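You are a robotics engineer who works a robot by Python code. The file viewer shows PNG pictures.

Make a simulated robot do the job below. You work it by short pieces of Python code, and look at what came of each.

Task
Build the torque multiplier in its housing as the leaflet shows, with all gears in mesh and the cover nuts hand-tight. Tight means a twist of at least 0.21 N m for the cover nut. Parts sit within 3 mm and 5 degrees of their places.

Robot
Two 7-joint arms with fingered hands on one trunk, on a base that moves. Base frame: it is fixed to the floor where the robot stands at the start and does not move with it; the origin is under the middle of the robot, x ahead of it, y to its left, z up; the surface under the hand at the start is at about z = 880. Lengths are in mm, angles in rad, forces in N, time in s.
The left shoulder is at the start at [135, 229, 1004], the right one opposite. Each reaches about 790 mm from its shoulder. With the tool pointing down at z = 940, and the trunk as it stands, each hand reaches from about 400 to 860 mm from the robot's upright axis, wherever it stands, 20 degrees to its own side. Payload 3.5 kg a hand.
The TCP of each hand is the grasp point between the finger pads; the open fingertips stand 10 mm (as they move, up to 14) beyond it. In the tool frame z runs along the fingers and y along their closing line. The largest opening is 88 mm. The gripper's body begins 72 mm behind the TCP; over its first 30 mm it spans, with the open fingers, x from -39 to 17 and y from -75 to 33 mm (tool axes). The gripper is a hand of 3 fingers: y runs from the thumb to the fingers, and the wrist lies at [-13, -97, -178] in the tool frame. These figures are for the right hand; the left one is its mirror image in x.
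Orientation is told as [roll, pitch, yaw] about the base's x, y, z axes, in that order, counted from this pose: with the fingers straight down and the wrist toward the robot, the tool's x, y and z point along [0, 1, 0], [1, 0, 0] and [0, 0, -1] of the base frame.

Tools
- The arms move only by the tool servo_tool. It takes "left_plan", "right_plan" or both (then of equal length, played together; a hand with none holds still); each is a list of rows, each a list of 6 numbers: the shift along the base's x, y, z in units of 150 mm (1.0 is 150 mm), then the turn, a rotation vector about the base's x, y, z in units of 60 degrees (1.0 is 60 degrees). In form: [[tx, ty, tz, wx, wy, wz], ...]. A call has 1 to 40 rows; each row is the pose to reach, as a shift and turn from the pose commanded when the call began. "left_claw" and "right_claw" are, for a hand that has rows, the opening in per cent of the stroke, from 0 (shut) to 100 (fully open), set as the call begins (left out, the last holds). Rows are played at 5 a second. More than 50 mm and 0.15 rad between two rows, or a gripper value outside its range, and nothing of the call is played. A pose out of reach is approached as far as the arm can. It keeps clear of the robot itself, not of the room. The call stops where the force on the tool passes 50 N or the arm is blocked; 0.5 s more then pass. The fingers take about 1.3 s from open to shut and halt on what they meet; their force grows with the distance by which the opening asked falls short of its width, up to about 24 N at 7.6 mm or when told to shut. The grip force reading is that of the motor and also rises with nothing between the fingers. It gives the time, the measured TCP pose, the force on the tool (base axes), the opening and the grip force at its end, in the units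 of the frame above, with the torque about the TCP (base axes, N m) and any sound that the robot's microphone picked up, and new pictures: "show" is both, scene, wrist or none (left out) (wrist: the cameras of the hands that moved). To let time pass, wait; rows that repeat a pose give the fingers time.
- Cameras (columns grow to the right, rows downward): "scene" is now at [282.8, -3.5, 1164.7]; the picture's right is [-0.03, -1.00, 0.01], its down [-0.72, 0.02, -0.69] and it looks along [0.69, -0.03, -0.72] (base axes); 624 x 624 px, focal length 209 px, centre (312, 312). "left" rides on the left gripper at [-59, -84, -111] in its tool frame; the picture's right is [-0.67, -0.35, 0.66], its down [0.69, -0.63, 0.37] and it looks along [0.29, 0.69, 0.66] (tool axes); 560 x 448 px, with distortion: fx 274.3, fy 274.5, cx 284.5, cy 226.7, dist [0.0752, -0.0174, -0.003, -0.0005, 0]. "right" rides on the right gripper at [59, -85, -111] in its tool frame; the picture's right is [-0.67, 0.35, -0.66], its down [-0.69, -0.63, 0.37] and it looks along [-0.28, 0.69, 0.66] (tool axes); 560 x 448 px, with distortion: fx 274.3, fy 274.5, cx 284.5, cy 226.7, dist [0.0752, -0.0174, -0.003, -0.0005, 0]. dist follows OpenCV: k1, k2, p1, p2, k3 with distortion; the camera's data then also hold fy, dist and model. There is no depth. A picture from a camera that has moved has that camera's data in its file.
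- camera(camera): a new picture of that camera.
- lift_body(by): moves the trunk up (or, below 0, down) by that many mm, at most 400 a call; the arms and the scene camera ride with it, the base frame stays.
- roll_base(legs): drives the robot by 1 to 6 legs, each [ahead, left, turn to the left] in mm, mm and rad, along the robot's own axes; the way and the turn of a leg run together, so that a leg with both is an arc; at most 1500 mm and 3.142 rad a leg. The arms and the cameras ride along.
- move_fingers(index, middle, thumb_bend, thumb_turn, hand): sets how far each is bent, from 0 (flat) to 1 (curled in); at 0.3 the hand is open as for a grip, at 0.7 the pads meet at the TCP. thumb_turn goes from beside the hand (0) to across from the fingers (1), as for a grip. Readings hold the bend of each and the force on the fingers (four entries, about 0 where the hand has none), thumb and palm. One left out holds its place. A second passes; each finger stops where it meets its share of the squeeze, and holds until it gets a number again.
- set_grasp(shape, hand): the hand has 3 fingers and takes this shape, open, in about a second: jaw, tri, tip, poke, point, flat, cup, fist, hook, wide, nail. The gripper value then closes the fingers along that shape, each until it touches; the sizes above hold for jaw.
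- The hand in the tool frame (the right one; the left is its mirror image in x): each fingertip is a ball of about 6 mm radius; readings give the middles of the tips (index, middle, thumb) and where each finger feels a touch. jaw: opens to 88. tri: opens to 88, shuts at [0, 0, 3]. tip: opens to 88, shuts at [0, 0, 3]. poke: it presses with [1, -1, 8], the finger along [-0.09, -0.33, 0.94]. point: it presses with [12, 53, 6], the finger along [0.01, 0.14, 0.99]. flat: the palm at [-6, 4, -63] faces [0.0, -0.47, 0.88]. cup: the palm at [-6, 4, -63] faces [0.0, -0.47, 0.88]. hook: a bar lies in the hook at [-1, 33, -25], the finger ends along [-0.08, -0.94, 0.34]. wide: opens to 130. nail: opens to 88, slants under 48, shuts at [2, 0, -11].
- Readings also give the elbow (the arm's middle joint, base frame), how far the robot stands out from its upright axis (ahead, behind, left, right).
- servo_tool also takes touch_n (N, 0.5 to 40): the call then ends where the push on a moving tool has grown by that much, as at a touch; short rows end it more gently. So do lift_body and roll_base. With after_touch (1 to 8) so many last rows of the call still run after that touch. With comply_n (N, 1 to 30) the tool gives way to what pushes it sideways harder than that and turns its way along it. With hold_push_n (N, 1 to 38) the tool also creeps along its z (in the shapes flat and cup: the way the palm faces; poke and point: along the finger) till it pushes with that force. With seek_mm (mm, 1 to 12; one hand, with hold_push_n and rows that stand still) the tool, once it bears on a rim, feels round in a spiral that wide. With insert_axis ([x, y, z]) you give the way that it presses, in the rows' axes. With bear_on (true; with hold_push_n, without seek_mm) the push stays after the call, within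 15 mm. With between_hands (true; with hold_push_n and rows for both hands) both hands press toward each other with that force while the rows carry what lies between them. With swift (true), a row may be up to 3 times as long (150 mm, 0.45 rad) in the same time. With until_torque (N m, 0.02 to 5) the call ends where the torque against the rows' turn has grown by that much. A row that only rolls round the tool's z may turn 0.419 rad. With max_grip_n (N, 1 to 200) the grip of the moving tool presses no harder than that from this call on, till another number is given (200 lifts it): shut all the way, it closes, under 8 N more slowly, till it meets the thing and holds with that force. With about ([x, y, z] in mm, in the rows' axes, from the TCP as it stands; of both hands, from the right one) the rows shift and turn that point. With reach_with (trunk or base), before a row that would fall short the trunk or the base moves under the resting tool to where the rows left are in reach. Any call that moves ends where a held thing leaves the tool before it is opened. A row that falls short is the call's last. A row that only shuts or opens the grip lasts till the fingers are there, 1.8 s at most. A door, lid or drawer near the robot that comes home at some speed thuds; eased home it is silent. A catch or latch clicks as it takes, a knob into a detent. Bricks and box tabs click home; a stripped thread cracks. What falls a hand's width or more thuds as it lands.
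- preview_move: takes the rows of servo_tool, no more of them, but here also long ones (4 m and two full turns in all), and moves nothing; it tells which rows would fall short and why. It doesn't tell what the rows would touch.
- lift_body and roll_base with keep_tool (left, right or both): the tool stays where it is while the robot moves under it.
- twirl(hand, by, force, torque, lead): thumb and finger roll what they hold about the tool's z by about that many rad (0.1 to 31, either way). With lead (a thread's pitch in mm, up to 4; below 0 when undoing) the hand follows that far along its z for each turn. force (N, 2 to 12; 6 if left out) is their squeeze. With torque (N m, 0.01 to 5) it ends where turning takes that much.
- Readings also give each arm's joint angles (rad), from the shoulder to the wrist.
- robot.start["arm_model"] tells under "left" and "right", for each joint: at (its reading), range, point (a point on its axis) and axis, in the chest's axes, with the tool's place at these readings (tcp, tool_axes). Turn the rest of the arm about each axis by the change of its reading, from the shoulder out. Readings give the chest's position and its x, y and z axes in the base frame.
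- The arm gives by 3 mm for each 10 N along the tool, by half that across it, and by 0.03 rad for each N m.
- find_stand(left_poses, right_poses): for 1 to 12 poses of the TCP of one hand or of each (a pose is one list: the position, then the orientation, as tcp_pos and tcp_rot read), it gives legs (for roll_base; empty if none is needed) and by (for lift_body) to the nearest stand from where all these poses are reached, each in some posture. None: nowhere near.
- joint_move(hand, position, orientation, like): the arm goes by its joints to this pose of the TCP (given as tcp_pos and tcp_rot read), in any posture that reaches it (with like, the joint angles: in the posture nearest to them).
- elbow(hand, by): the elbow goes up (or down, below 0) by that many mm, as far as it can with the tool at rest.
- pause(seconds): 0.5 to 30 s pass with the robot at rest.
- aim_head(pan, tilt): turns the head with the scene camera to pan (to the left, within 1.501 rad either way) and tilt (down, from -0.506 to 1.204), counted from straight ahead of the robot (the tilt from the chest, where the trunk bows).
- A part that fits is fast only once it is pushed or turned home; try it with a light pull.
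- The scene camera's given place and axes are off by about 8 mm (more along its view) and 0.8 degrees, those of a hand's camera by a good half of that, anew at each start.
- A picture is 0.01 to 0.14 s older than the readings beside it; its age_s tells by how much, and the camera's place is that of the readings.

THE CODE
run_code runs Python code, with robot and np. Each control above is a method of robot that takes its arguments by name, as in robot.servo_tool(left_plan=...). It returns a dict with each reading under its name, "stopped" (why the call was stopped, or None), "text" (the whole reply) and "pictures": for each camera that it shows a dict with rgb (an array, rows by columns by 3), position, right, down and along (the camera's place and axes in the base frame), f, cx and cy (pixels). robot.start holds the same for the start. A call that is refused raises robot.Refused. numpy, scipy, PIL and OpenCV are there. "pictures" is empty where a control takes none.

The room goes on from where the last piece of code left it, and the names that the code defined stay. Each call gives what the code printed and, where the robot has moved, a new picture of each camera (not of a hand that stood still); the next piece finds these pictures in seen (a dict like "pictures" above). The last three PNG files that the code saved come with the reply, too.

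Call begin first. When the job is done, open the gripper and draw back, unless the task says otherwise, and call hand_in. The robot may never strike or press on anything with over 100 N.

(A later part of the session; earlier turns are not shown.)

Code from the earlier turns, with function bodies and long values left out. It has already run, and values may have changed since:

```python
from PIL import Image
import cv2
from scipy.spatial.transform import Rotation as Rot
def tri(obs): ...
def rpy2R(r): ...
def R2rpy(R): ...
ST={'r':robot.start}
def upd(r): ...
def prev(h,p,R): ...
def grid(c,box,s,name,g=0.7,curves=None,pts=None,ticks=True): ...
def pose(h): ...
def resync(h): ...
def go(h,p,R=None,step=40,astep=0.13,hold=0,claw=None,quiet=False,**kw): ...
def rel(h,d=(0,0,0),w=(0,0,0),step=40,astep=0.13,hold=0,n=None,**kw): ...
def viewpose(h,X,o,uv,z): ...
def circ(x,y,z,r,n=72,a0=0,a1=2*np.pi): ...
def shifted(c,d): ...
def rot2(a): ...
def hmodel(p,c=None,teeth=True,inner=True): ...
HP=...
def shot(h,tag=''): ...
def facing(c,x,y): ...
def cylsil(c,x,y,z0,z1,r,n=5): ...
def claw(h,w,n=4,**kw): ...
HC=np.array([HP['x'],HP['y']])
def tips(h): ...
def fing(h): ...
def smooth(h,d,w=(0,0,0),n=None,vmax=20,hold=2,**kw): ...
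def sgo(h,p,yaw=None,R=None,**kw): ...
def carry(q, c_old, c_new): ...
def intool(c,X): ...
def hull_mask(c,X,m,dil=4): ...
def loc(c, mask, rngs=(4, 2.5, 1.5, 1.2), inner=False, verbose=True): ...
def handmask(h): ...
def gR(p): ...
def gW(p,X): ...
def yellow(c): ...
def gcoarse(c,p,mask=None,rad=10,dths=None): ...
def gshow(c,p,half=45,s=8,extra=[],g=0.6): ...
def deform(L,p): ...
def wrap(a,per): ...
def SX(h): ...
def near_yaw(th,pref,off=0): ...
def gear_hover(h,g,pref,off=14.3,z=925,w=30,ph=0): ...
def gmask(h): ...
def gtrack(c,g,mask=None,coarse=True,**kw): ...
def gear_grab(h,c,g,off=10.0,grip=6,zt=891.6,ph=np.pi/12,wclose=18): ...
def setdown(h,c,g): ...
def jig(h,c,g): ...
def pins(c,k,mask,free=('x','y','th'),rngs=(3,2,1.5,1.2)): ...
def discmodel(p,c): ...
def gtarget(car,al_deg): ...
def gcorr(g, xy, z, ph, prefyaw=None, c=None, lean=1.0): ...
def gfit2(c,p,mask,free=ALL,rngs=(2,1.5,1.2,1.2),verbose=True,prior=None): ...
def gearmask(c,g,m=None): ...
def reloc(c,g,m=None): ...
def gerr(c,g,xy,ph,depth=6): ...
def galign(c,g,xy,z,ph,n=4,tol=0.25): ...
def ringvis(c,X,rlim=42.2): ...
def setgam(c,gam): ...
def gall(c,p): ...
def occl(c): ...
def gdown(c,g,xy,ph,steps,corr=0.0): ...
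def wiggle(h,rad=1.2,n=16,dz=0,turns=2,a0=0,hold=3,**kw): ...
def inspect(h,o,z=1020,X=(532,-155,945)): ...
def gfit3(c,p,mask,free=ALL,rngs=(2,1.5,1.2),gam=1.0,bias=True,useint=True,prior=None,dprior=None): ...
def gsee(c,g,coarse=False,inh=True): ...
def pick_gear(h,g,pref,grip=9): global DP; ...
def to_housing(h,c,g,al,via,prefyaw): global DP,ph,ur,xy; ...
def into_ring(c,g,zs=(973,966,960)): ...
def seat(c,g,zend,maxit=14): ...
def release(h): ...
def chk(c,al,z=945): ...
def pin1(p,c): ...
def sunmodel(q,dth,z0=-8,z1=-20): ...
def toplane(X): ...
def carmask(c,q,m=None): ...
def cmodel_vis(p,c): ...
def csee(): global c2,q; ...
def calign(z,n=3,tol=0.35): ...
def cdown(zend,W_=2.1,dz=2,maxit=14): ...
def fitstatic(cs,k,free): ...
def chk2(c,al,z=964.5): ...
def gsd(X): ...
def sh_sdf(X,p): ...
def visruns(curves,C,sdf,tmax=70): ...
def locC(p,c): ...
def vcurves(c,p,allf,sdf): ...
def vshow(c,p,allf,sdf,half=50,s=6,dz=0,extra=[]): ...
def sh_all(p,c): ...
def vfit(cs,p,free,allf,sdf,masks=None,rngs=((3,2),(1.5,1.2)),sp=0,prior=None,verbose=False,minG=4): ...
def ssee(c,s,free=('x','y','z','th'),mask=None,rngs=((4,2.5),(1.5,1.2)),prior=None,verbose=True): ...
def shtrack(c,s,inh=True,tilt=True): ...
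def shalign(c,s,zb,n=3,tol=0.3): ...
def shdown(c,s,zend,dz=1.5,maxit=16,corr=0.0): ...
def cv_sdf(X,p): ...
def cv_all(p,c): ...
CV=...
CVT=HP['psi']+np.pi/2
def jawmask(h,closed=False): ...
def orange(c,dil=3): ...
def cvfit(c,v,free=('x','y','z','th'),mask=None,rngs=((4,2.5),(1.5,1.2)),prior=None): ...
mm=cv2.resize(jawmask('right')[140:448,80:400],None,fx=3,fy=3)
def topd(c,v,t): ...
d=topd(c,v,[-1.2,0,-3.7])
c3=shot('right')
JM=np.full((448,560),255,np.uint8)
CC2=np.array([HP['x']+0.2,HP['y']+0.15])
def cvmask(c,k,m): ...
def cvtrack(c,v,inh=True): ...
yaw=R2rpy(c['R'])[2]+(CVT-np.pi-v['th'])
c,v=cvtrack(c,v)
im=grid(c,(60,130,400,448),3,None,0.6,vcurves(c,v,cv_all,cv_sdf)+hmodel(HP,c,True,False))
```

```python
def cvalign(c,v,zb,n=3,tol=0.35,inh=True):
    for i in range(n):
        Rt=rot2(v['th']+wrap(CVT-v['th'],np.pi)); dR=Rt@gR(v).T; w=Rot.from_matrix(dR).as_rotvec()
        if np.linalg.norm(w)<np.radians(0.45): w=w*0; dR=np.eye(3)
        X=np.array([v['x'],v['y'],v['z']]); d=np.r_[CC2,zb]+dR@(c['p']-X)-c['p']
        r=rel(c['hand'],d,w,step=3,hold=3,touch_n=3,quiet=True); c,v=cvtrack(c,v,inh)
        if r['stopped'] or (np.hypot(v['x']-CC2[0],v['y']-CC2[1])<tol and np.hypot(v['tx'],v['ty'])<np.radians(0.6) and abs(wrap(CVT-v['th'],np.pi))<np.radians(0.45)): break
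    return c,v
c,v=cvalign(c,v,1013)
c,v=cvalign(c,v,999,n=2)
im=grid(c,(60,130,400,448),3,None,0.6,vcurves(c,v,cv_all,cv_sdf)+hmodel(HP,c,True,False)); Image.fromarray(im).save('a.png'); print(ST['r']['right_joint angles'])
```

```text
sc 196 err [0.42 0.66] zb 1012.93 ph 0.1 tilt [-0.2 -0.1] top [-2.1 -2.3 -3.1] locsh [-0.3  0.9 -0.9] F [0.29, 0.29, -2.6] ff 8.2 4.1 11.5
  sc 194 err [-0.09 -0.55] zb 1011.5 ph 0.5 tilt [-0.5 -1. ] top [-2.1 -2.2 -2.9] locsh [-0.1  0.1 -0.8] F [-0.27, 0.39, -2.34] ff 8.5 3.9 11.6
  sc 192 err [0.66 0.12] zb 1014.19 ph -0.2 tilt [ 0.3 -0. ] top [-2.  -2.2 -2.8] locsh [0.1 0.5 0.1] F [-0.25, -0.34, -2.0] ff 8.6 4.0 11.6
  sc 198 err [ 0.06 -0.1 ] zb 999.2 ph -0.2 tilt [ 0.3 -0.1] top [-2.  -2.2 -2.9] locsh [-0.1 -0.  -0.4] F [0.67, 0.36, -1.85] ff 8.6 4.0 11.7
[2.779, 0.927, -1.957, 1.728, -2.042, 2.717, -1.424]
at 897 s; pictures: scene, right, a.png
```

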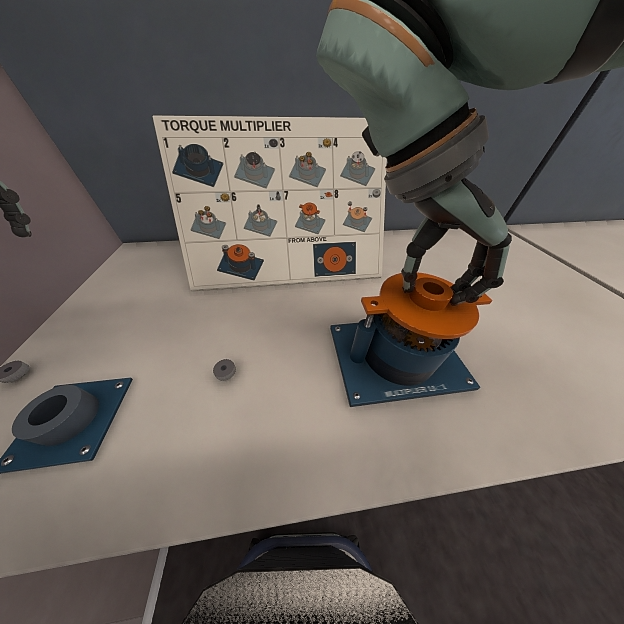

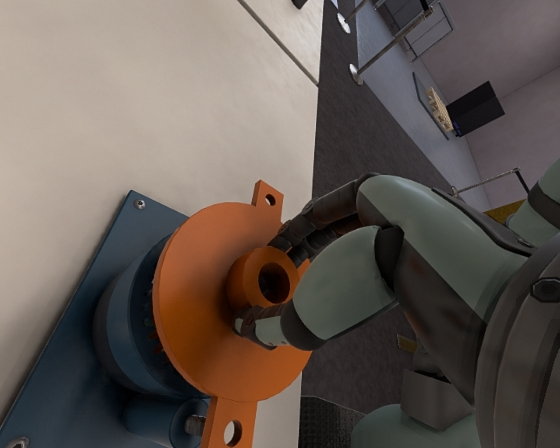

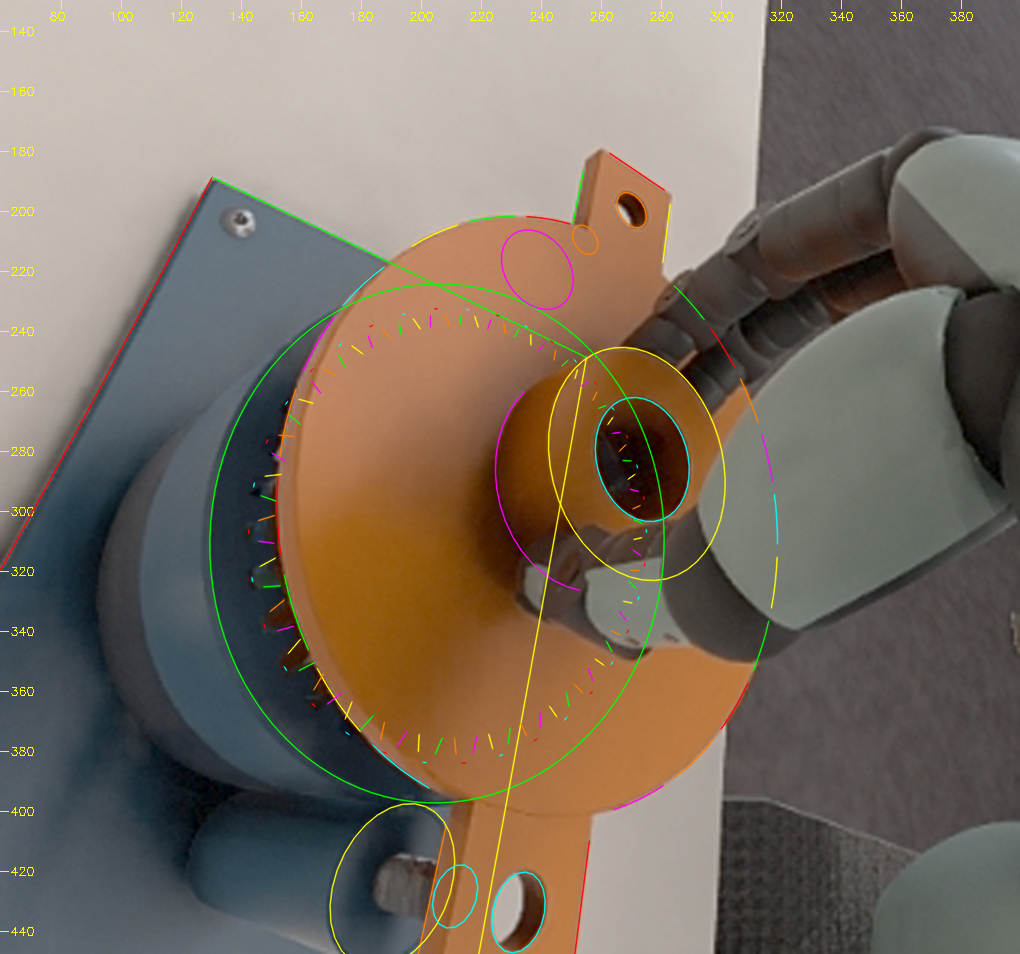

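```python
def cvdown(c,v,zend,dz=2,maxit=16,W_=2.25):
    h=c['hand']
    for i in range(maxit):
        if v['z']<zend+0.4: break
        F=np.array(ST['r'][h+'_mean force']); lat=np.clip(0.25*F[:2],-.4,.4)*(np.hypot(*F[:2])>0.9)
        r=rel(h,[lat[0],lat[1],-min(dz,v['z']-zend)],n=2,hold=4,touch_n=3,quiet=True); c,v=cvtrack(c,v)
        if r['stopped'] or r[h+'_mean force'][2]>-W_+1.3 or np.hypot(v['tx'],v['ty'])>np.radians(2.5): break
    return c,v
c,v=cvdown(c,v,980)
im=grid(c,(60,130,400,448),3,None,0.6,vcurves(c,v,cv_all,cv_sdf)+hmodel(HP,c,True,False)[:9]); Image.fromarray(im).save('a.png')
```

```text
sc 197 err [-0.26 -0.01] zb 996.72 ph -0.1 tilt [ 0.4 -0.1] top [-2.  -2.2 -2.9] locsh [ 0.5 -0.3 -1.3] F [-0.29, 0.05, -2.14] ff 8.6 3.9 11.6
  sc 198 err [0.2 0.1] zb 995.1 ph -0.1 tilt [ 0.3 -0.1] top [-2.  -2.2 -2.9] locsh [ 0.4 -0.1 -0.9] F [0.32, -0.07, -2.3] ff 8.6 3.9 11.6
  sc 196 err [0.35 0.08] zb 992.99 ph -0.1 tilt [ 0.4 -0.2] top [-2.  -2.2 -2.9] locsh [ 0.7 -0.4 -0.3] F [-0.13, 0.13, -2.36] ff 8.6 3.9 11.6
  sc 199 err [ 0.29 -0.29] zb 991.29 ph -0.3 tilt [ 0.4 -0.5] top [-2.  -2.4 -2.9] locsh [ 0.1  0.3 -1. ] F [0.64, 1.18, -2.37] ff 8.2 3.7 12.0
  sc 198 err [ 0.52 -0.41] zb 988.89 ph -0.5 tilt [ 0.3 -0.4] top [-1.9 -2.4 -2.8] locsh [ 0.4 -0.5 -1.3] F [0.01, 0.42, -2.28] ff 8.4 3.9 11.7
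  sc 197 err [ 0.3  -0.49] zb 986.68 ph -0.6 tilt [0.1 0.1] top [-2.  -2.4 -3. ] locsh [ 0.3 -0.3 -1.3] F [-0.22, 0.24, -2.23] ff 7.7 3.4 11.7
  sc 195 err [ 0.37 -0.2 ] zb 985.09 ph -0.6 tilt [-0.2 -0.6] top [-2.  -2.4 -3. ] locsh [-0.3 -0.3 -0.8] F [0.44, 0.3, -2.5] ff 7.8 3.4 11.6
  sc 199 err [ 0.38 -0.12] zb 983.59 ph 0.4 tilt [-0.1 -0.5] top [-2.3 -2.2 -2.8] locsh [-0.  -0.3  0.1] F [-0.21, 0.16, -2.14] ff 7.8 3.8 11.5
  sc 195 err [ 0.43 -0.18] zb 981.02 ph 0.4 tilt [ 0.4 -0.7] top [-2.2 -2.2 -2.9] locsh [0.3 0.1 0.3] F [0.03, 0.73, -2.4] ff 7.8 3.8 12.1
  sc 190 err [ 0.48 -0.13] zb 980.02 ph 0.3 tilt [ 0.3 -0.4] top [-2.1 -2.1 -3. ] locsh [ 0.1 -0.6 -0.5] F [-0.62, 0.4, -2.42] ff 7.9 4.0 12.0
at 912 s; pictures: scene, right, a.png
```

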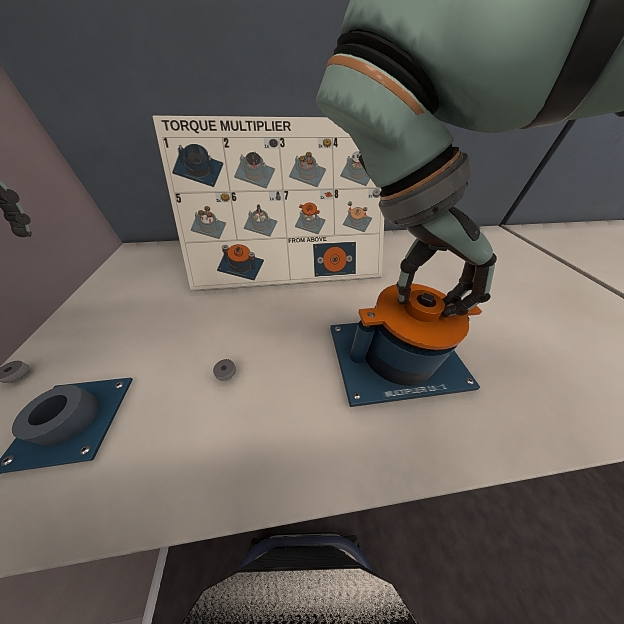

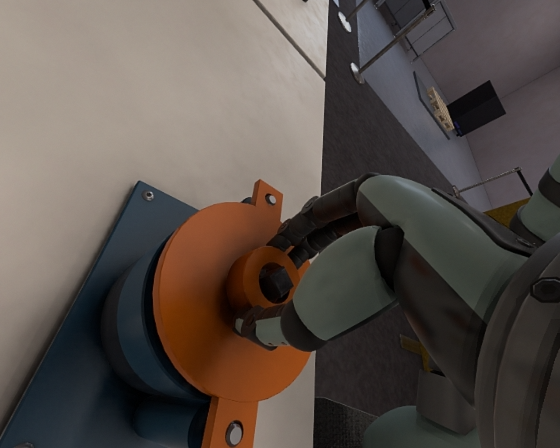

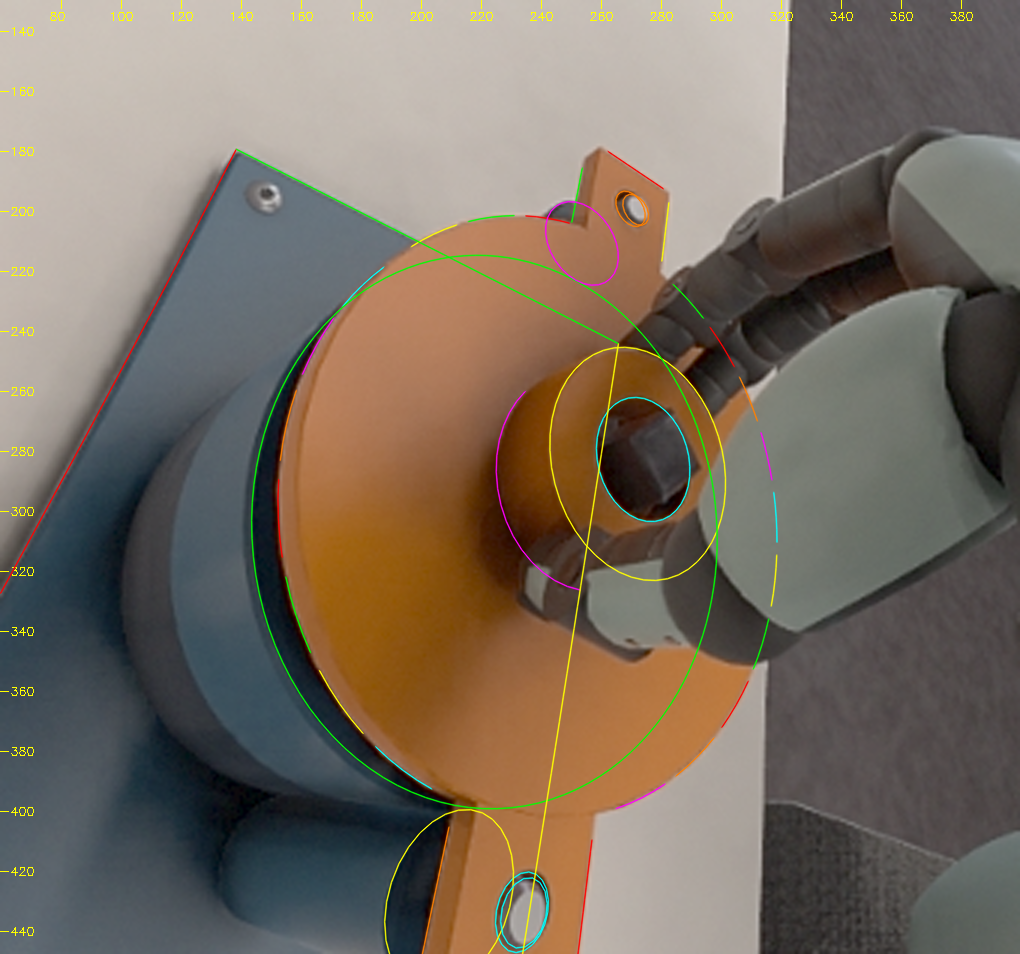

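```python
c,v=cvdown(c,v,964.5,dz=2.2)
im=grid(c,(60,130,400,448),3,None,0.6,vcurves(c,v,cv_all,cv_sdf)+hmodel(HP,c,True,False)[:9]); Image.fromarray(im).save('a.png')
```

```text
sc 186 err [ 0.67 -0.09] zb 978.05 ph 0.2 tilt [ 0.4 -0.4] top [-2.1 -2.1 -2.9] locsh [ 0.3  0.2 -0.1] F [-0.89, 0.13, -2.37] ff 7.9 3.9 11.8
  sc 185 err [ 0.75 -0.11] zb 975.75 ph 0.1 tilt [ 0.1 -0.2] top [-1.8 -2.4 -2.8] locsh [ 0.6  0.3 -0.5] F [-0.36, 0.48, -2.33] ff 7.5 4.6 11.9
  sc 184 err [ 0.5  -0.14] zb 973.65 ph 0.1 tilt [-0.   0.1] top [-1.8 -2.4 -2.8] locsh [ 0.1 -0.7 -0.4] F [-0.33, 0.13, -2.26] ff 7.8 4.7 11.8
  sc 178 err [ 0.35 -0.68] zb 971.35 ph 0.2 tilt [-0.1 -0.6] top [-1.7 -2.4 -2.8] locsh [-0.1 -0.2 -0.6] F [-0.42, 0.14, -2.04] ff 7.8 4.6 11.7
  sc 171 err [ 0.37 -1.74] zb 967.07 ph 0.1 tilt [ 0.  -0.1] top [-1.8 -2.4 -2.7] locsh [ 0.1 -2.1 -2.6] F [-1.02, 0.48, -2.67] ff 7.7 4.7 11.8
  sc 162 err [0.8 0.3] zb 967.03 ph -0.2 tilt [-0.1 -0.2] top [-1.7 -2.2 -2.5] locsh [-0.3  0.9  0.1] F [-0.21, 0.39, -1.57] ff 7.5 4.4 11.6
right t 921.0 pos [534.5, -156.8, 986.2] rot [-0.034, 0.003, -1.823] F [-1.2, -1.0, 1.5] M [-0.02, 0.06, -0.11] w 29.0 gf 11.8 stop stopped in row 3 (right hand): the force on the tool changed by as much as was asked; the commanded pose now lies on the row's line, as far along as the tool got
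  sc 158 err [ 0.13 -0.31] zb 966.13 ph 0.2 tilt [-0.1 -0.2] top [-1.8 -2.1 -2.1] locsh [-0.4  0.  -0. ] F [-0.21, 0.39, -1.57] ff 5.6 3.8 9.1
at 921 s; pictures: scene, right, a.png
```

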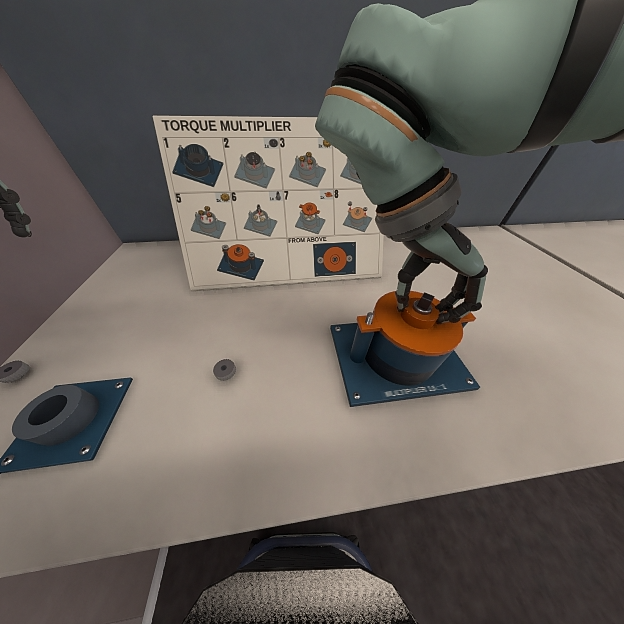

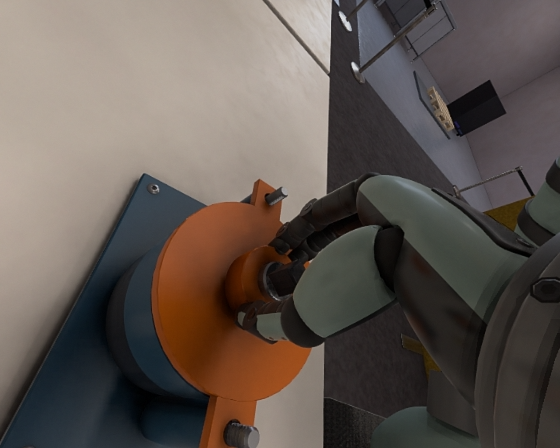

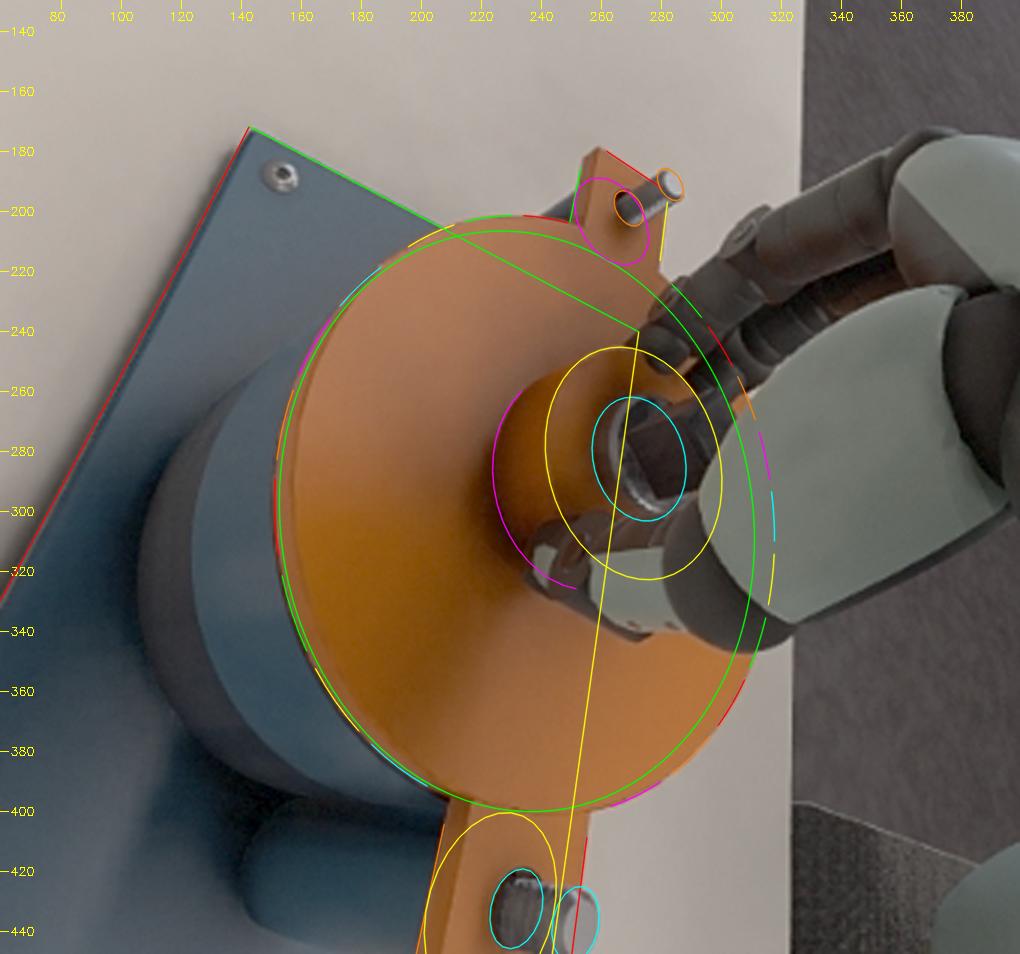

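```python
fing('right'); claw('right',58,7); fing('right')
r=rel('right',[0,0,40],step=5,touch_n=3,quiet=True); rel('right',[0,0,25],quiet=True)
go('right',[540,-220,1055],[0,0,-0.4],quiet=True)
p_,R_=viewpose('right',(532,-155,970),[0,0,-0.2],(130,235),1050); go('right',p_,R_,hold=2,quiet=True)
c=shot('right'); v=dict(v,x=CC2[0],y=CC2[1],z=966.3,tx=0,ty=0,th=CVT); v=cvfit(c,v,('x','y','z','th','tx','ty'))
cl=loc(c,cvmask(c,v,jawmask('right'))); v=carry(v,c,cl); print(v['x']-HP['x'],v['y']-HP['y'],v['z'])
Image.fromarray(vshow(cl,v,cv_all,cv_sdf,half=130,s=3)).save('a.png')
```

```text
tips [[4.7, 17.9, 3.0], [-9.5, 20.1, 2.9], [0.2, -23.0, 2.8]] ff [5.6, 3.8, 0.1, 0.0, 9.1, 0.0] w 29.0 gf 11.8 meanF [-0.21, 0.39, -1.57]
  tips [[5.3, 34.5, 4.1], [-9.0, 35.5, 2.9], [0.1, -36.1, 3.0]] ff [0.1, 0.0, 0.1, 0.1, 0.1, 0.1] w 60.1 gf 0.0 meanF [0.28, -0.06, 0.03]
  cover sc 222 [ 532.44 -155.38  965.96] th 97.1 tilt [ 0.2 -0.1] top in tool [68.18  5.9  61.76]
   loc shift [-0.59 -0.21  0.6 ] sc 46 tcp [ 512.26 -221.54 1050.64]
0.048136374418731975 -0.5853210943893146 966.5550595170616
at 930 s; pictures: scene, right, a.png
```

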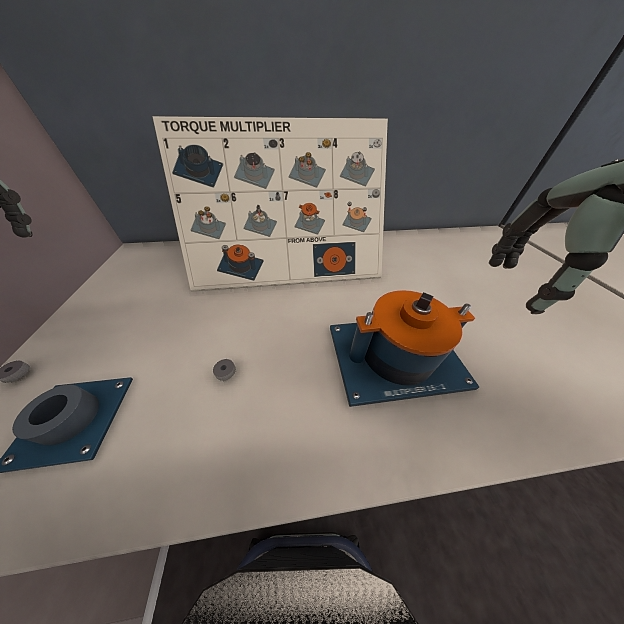

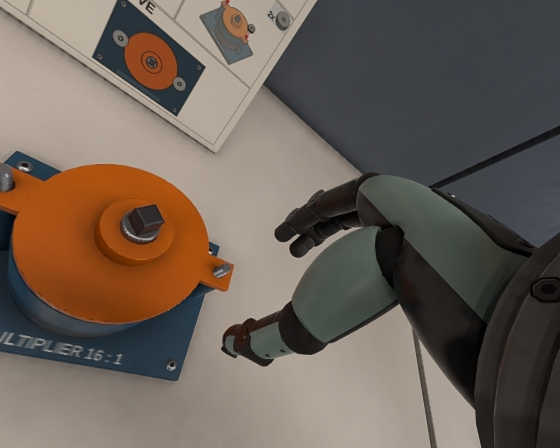

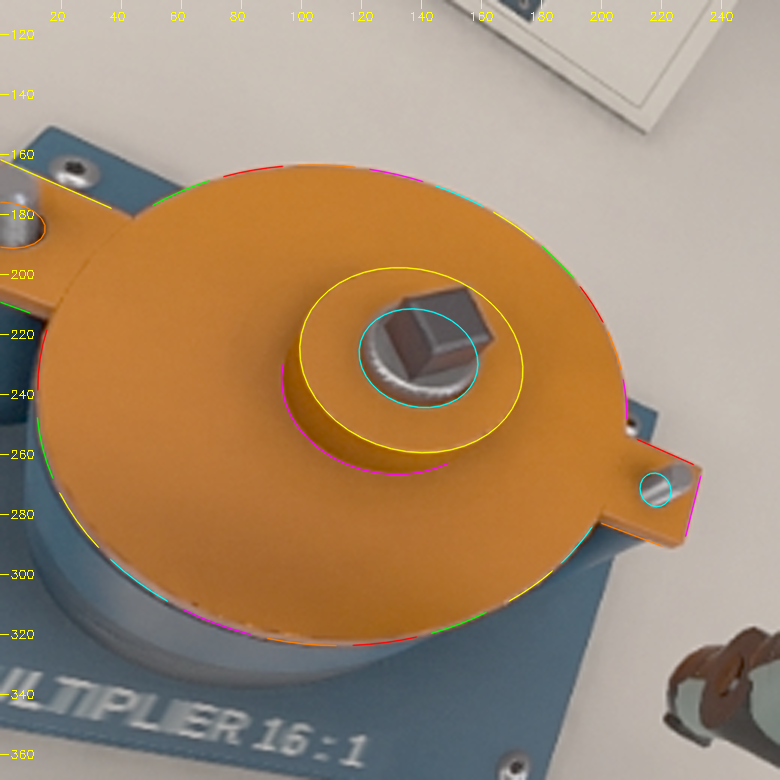

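```python
CVS=dict(v); cLeaf=c
go('right',[620,-430,1060],[0,0,-0.4],quiet=True)
r=upd(robot.roll_base(legs=[[-55,0,0]])); resync('left'); resync('right'); print(r['robot x, y, heading'],pose('left')[0])
VN=[]
for yw in (0.1,-0.6,-1.3):
    p_,R_=viewpose('left',(504.8,110.2,894),[0,0,yw],(375,250),935); t=prev('left',p_,R_).split('\n')[0][:200]; print(p_,t)
    if t.startswith('every'):
        if not VN: go('left',p_+[0,0,60],R_,quiet=True)
        go('left',p_,R_,hold=2,quiet=True); VN.append(shot('left'))
Image.fromarray(np.hstack([grid(c,(330,205,430,305),5,None,0.6) for c in VN])).save('a.png')
grid(cLeaf,(90,0,310,150),6,'b.png',0.8,ticks=False)
```

```text
[11.7, 0.1, 0.002] [ 499.8  298.5 1069.6]
[493.21 144.82 935.  ] every row is in reach
[518.24 144.15 935.  ] every row is in reach
[536.95 127.51 935.  ] every row is in reach
at 940 s; pictures: scene, right, left, a.png, b.png
```

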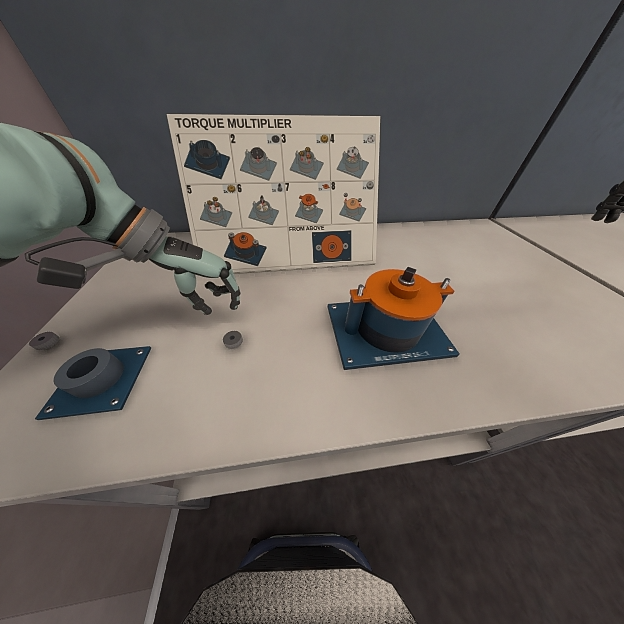

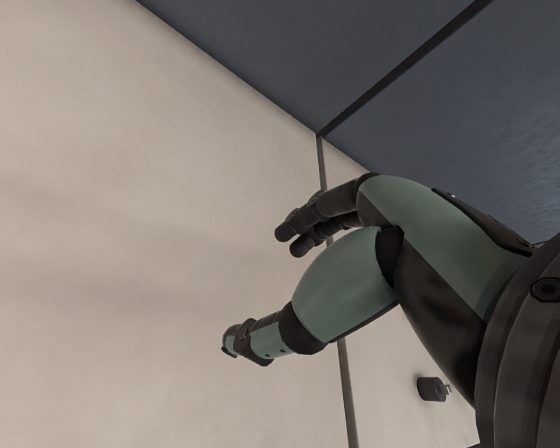

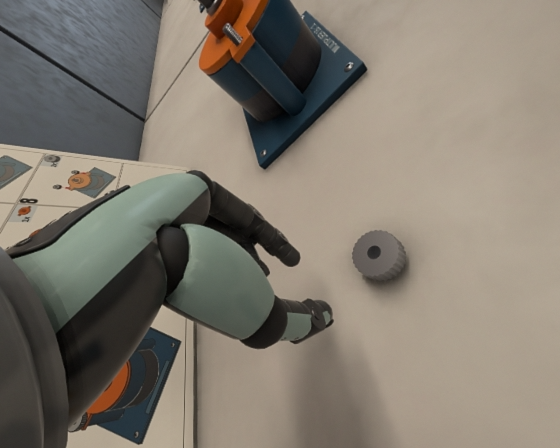

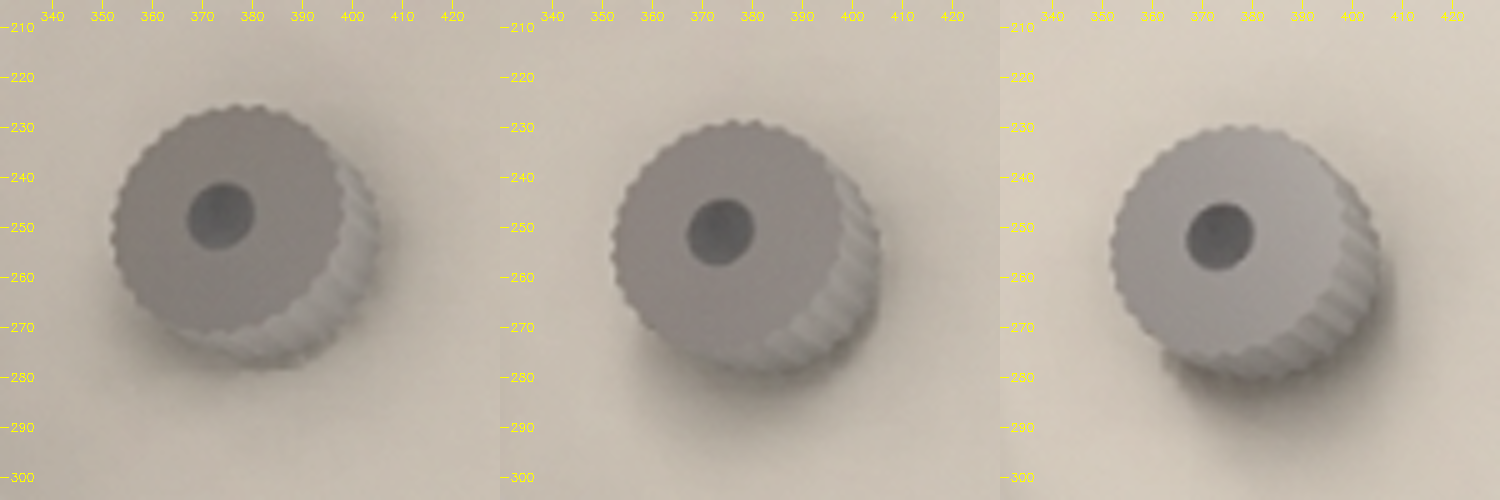

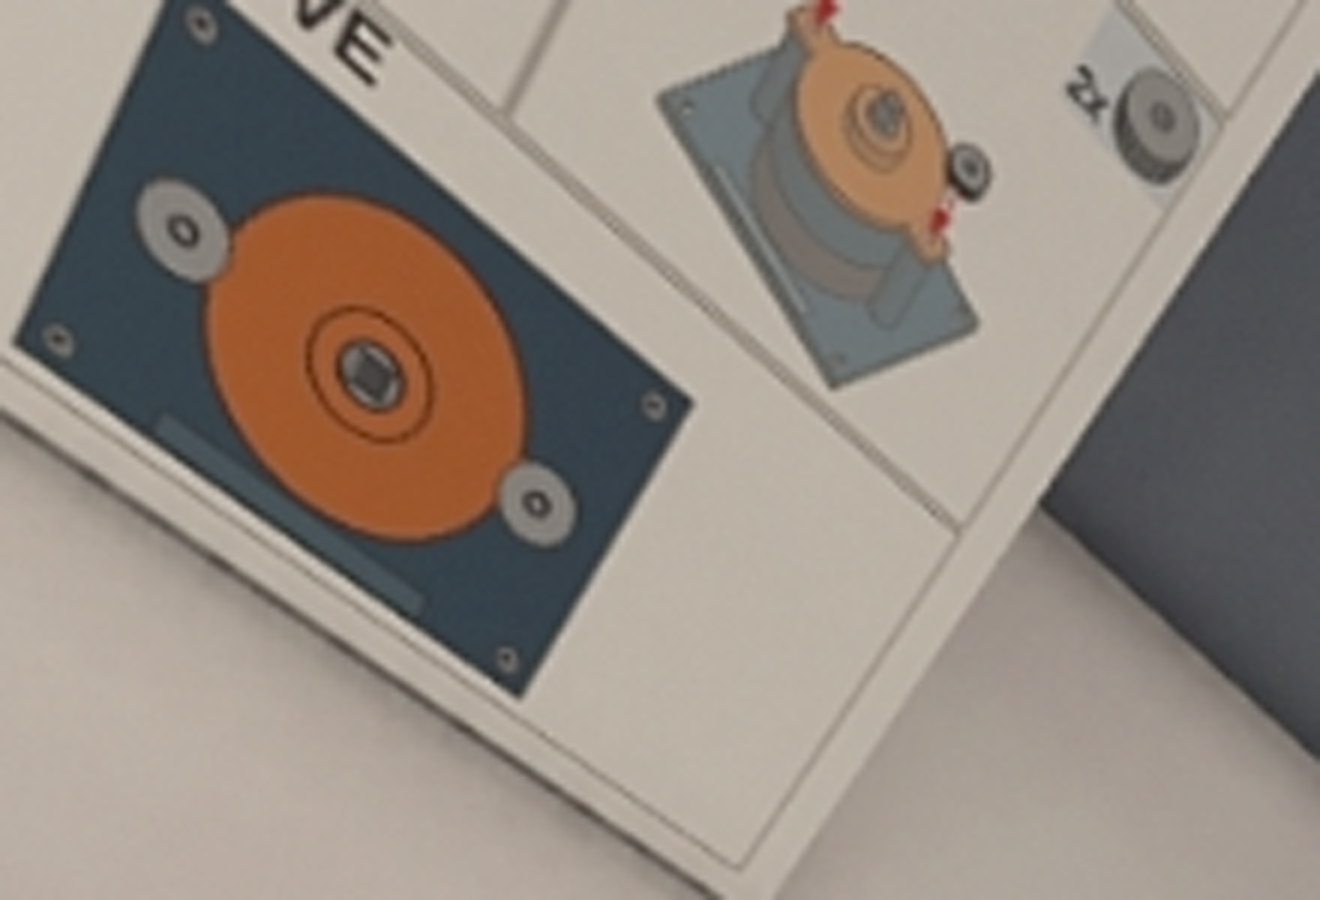

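```python
X,e=tri([(VN[0],373.7,247.8),(VN[1],373.7,251),(VN[2],373.6,251.8)]); print(X,e)
def nt_sdf(X,p):
    z=X[...,2]; r=np.hypot(X[...,0],X[...,1]); return np.maximum.reduce([r-p['R'],p['rb']-r,z,-z-p['h']])
def nt_all(p,c):
    C=locC(p,c); lc={'position':C}; a=facing(lc,0,0)
    return [circ(0,0,0,p['R'],72),circ(0,0,0,p['rb'],36),circ(0,0,-p['h'],p['R'],24,a-1.25,a+1.25)]+cylsil(lc,0,0,-2,-p['h']+2,p['R'],6)
N0=dict(x=X[0],y=X[1],z=X[2],th=0.,tx=0,ty=0,R=16.,rb=4.6,h=X[2]-880)
N2,D=vfit(VN,N0,['x','y','z','R','rb','h'],nt_all,nt_sdf,sp=0.8,rngs=((4,2.5,2),(3,2,1.5,1.2)),verbose=True)
Image.fromarray(np.hstack([vshow(shifted(c,D[i]),N2,nt_all,nt_sdf,dz=-5,s=6,half=40) for i,c in enumerate(VN)])).save('a.png')
ST1=HC+HP['ds']*np.array([np.cos(CVT),np.sin(CVT)]); ST2=HC-HP['ds']*np.array([np.cos(CVT),np.sin(CVT)]); print(ST1,ST2)
for S_ in(ST1,ST2):
    print([(round(yw,1),prev('left',[S_[0],S_[1],990],[0,0,yw]).startswith('every')) for yw in np.arange(0.9,-2.6,-0.3)])
```

```text
[505.29 110.92 895.01] [array([0.01, 1.08]), array([ 0.18, -0.72]), array([-0.8 ,  0.37])]
{'x': 505.812, 'y': 110.953, 'z': 894.417, 'R': 14.881, 'rb': 4.295, 'h': 16.784} med 0.18 n [148, 142, 145]
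[[-0.54, 0.23, 0.08], [0.03, -0.26, 0.25], [0.99, 0.02, -0.48]]
{'x': 505.9, 'y': 110.912, 'z': 894.434, 'R': 14.874, 'rb': 4.294, 'h': 16.781} med 0.155 n [142, 130, 140]
[[-0.39, 0.22, -0.0], [0.02, -0.24, 0.42], [1.05, 0.01, -0.41]]
[524.35 -89.35] [ 539.25 -220.66]
[(np.float64(0.9), True), (np.float64(0.6), True), (np.float64(0.3), True), (np.float64(0.0), True), (np.float64(-0.3), True), (np.float64(-0.6), True), (np.float64(-0.9), True), (np.float64(-1.2), True), (np.float64(-1.5), True), (np.float64(-1.8), True), (np.float64(-2.1), True), (np.float64(-2.4), True)]
[(np.float64(0.9), False), (np.float64(0.6), False), (np.float64(0.3), False), (np.float64(0.0), False), (np.float64(-0.3), True), (np.float64(-0.6), True), (np.float64(-0.9), True), (np.float64(-1.2), True), (np.float64(-1.5), True), (np.float64(-1.8), False), (np.float64(-2.1), False), (np.float64(-2.4), False)]
at 940 s; pictures: scene, a.png
```

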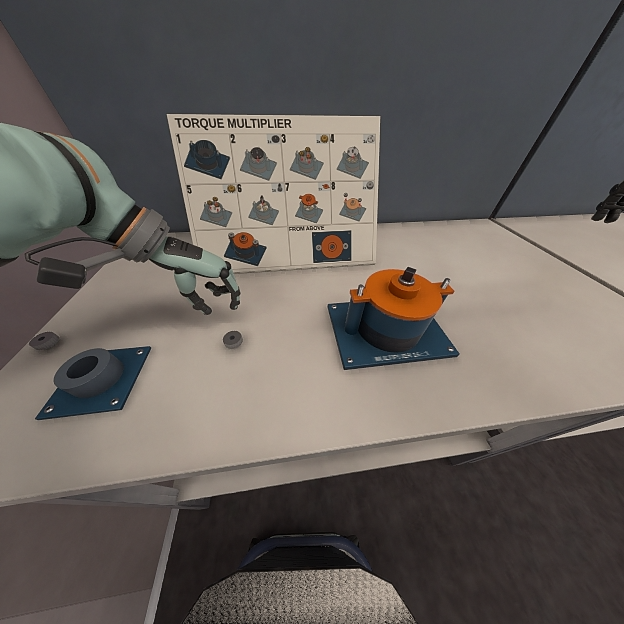

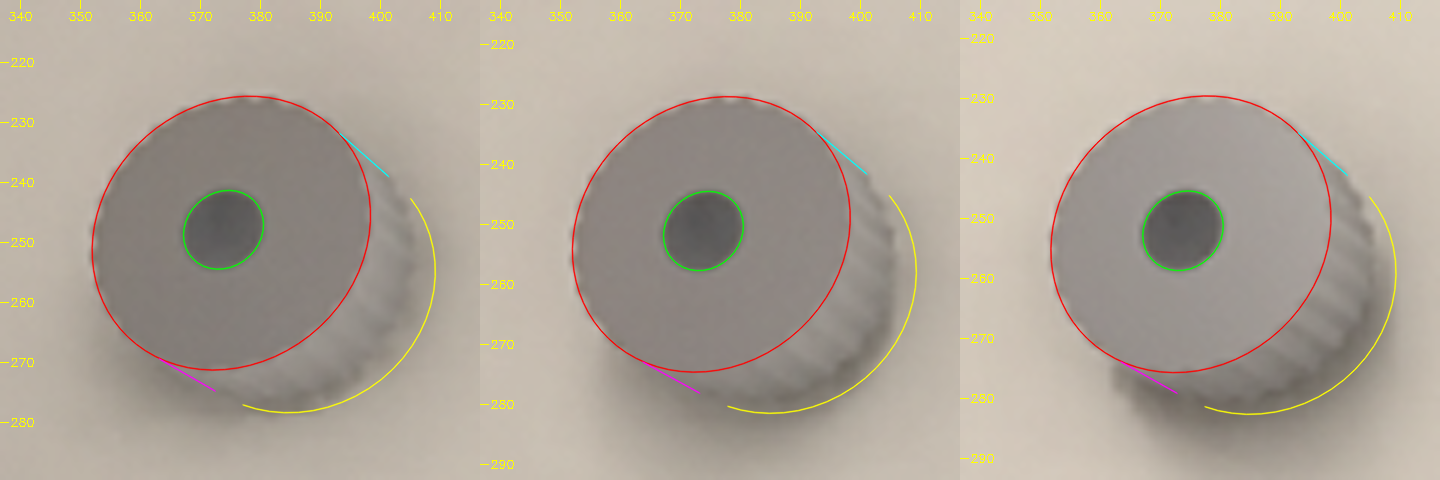

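```python
N2.update(h=11.,R=14.9,rb=4.3,z=894.2)
def nt_all(p,c):
    C=locC(p,c); lc={'position':C}; a=facing(lc,0,0)
    return [circ(0,0,0,p['R'],72),circ(0,0,0,p['rb'],36),circ(0,0,-p['h'],p['R'],24,a-1.25,a+1.25)]+cylsil(lc,0,0,-2,-p['h']+2,p['R'],6)
def nt_top(p,c): return [circ(0,0,0,p['R'],72),circ(0,0,0,p['rb'],36)]
def ntfit(c,n,free=('x','y','z'),mask=None,rngs=((4,2.5),(1.5,1.2)),prior=None,allf=None,verbose=True):
    k,_=vfit([c],n,free,allf or nt_top,nt_sdf,masks=[mask],rngs=rngs,prior=prior)
    if verbose: print('  nut sc',round(k['sc']),np.round([k['x'],k['y'],k['z']],2),'tilt',np.degrees([k['tx'],k['ty']]).round(1),'top in tool',intool(c,[k['x'],k['y'],k['z']]).round(2))
    return k
go('left',[510,125,965],[0,0,-0.2],quiet=True); upd(robot.set_grasp(shape='jaw',hand='left')); claw('left',44,5,max_grip_n=10); fing('left')
R=rpy2R([0,0,-0.2]); go('left',np.r_[N2['x'],N2['y'],912]-1.3*R[:,0],R,step=10,hold=2,quiet=True,touch_n=4)
c=shot('left'); n=ntfit(c,N2,mask=handmask('left'),prior={'z':(894.2,0.5)})
Image.fromarray(vshow(c,n,nt_all,nt_sdf,dz=5,s=6,half=70)).save('a.png')
```

```text
tips [[-5.6, 27.7, 4.5], [9.5, 28.0, 3.4], [0.5, -27.8, 3.0]] ff [0.0, 0.1, 0.0, 0.0, 0.0, 0.0] w 43.1 gf 0.1 meanF [-0.02, -0.2, 0.02]
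  nut sc 36 [505.93 111.35 894.18] tilt [0. 0.] top in tool [ 1.63 -0.21 17.96]
at 949 s; pictures: scene, left, a.png
```

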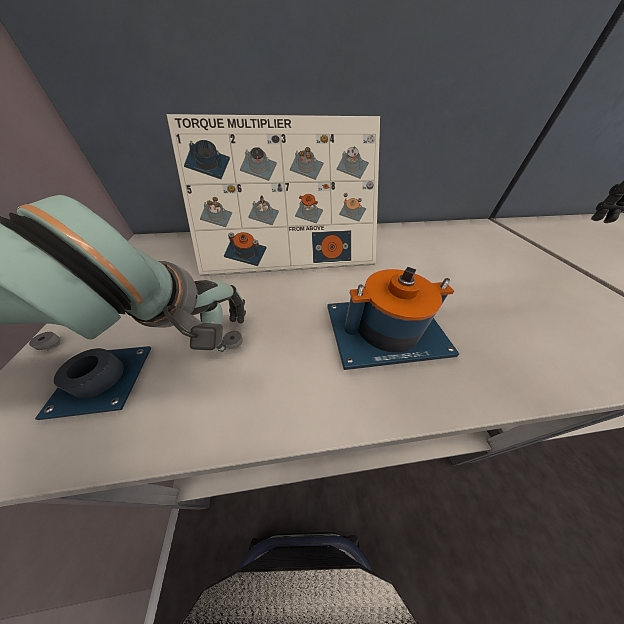

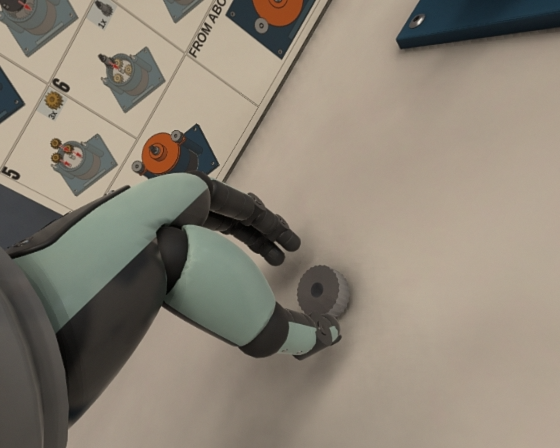

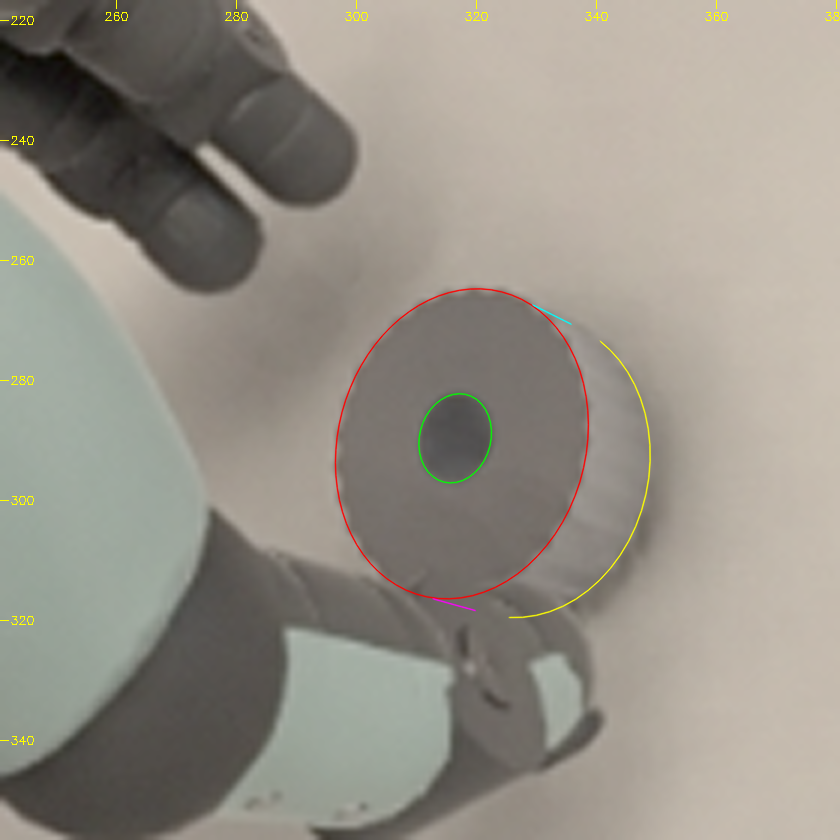

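```python
def along(c,n,z):
    X=np.array([n['x'],n['y'],n['z']]); C=np.array(c['position']); X=C+(X-C)*(z-C[2])/(X[2]-C[2]); return dict(n,x=X[0],y=X[1],z=X[2])
n=along(c,dict(n,R=15.1,rb=4.35,h=12.),892); n=ntfit(c,n,('x','y','R','rb'),mask=gmask('left')); print(n['R'],n['rb'])
nd=lambda c,n,t:c['R']@(intool(c,[n['x'],n['y'],n['z']])-np.array(t))
d=nd(c,n,[1.3,0,-0.5]); rel('left',[d[0],d[1],0],hold=1,quiet=True); rel('left',[0,0,d[2]+2],step=6,hold=2,touch_n=3,quiet=True)
NM=np.full((448,560),255,np.uint8); cv2.fillPoly(NM,[np.array([(0,240),(120,180),(200,165),(285,205),(305,240),(300,254),(285,268),(270,270),(279,298),(300,303),(325,308),(345,325),(345,345),(300,365),(250,362),(170,320),(100,448),(0,448)],np.int32)],0)
c=shot('left'); n=ntfit(c,n,('x','y'),mask=NM); rel('left',nd(c,n,[1.3,0,-0.5]),hold=2,touch_n=3,quiet=True); c=shot('left'); n=ntfit(c,n,('x','y'),mask=NM); fing('left')
a=vshow(c,n,nt_all,nt_sdf,dz=0,s=7,half=55)
claw('left',0,10,max_grip_n=10); upd(robot.pause(seconds=1)); fing('left'); c=shot('left')
NM2=np.full((448,560),255,np.uint8); cv2.fillPoly(NM2,[np.array([(0,240),(120,180),(200,165),(285,205),(300,240),(285,252),(270,270),(279,290),(300,293),(325,298),(340,315),(340,345),(300,365),(250,362),(170,320),(100,448),(0,448)],np.int32)],0)
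n=ntfit(c,n,('x','y'),mask=NM2)
Image.fromarray(np.hstack([a,vshow(c,n,nt_all,nt_sdf,dz=0,s=7,half=55)])).save('a.png')
```

```text
nut sc 55 [507.51 112.   892.  ] tilt [0. 0.] top in tool [ 2.58  1.2  20.14]
15.1161479837871 4.344973285393395
  nut sc 68 [508.21 111.99 892.  ] tilt [0. 0.] top in tool [1.79 0.64 1.64]
  nut sc 65 [507.62 111.96 892.  ] tilt [0. 0.] top in tool [ 1.29 -0.5  -0.69]
  tips [[-5.6, 27.7, 4.5], [9.5, 28.0, 3.4], [0.5, -27.8, 3.0]] ff [0.0, 0.0, 0.0, 0.1, 0.1, 0.1] w 43.1 gf 0.0 meanF [0.15, -0.09, -0.2]
  tips [[-5.3, 16.4, 3.7], [9.2, 14.8, 2.8], [-0.2, -20.1, 2.6]] ff [4.9, 1.6, 0.0, 0.1, 6.6, 0.1] w 22.9 gf 7.4 meanF [0.13, 0.04, -0.01]
  nut sc 66 [509.51 111.64 892.  ] tilt [0. 0.] top in tool [ 1.36  1.33 -0.78]
at 956 s; pictures: scene, left, a.png
```

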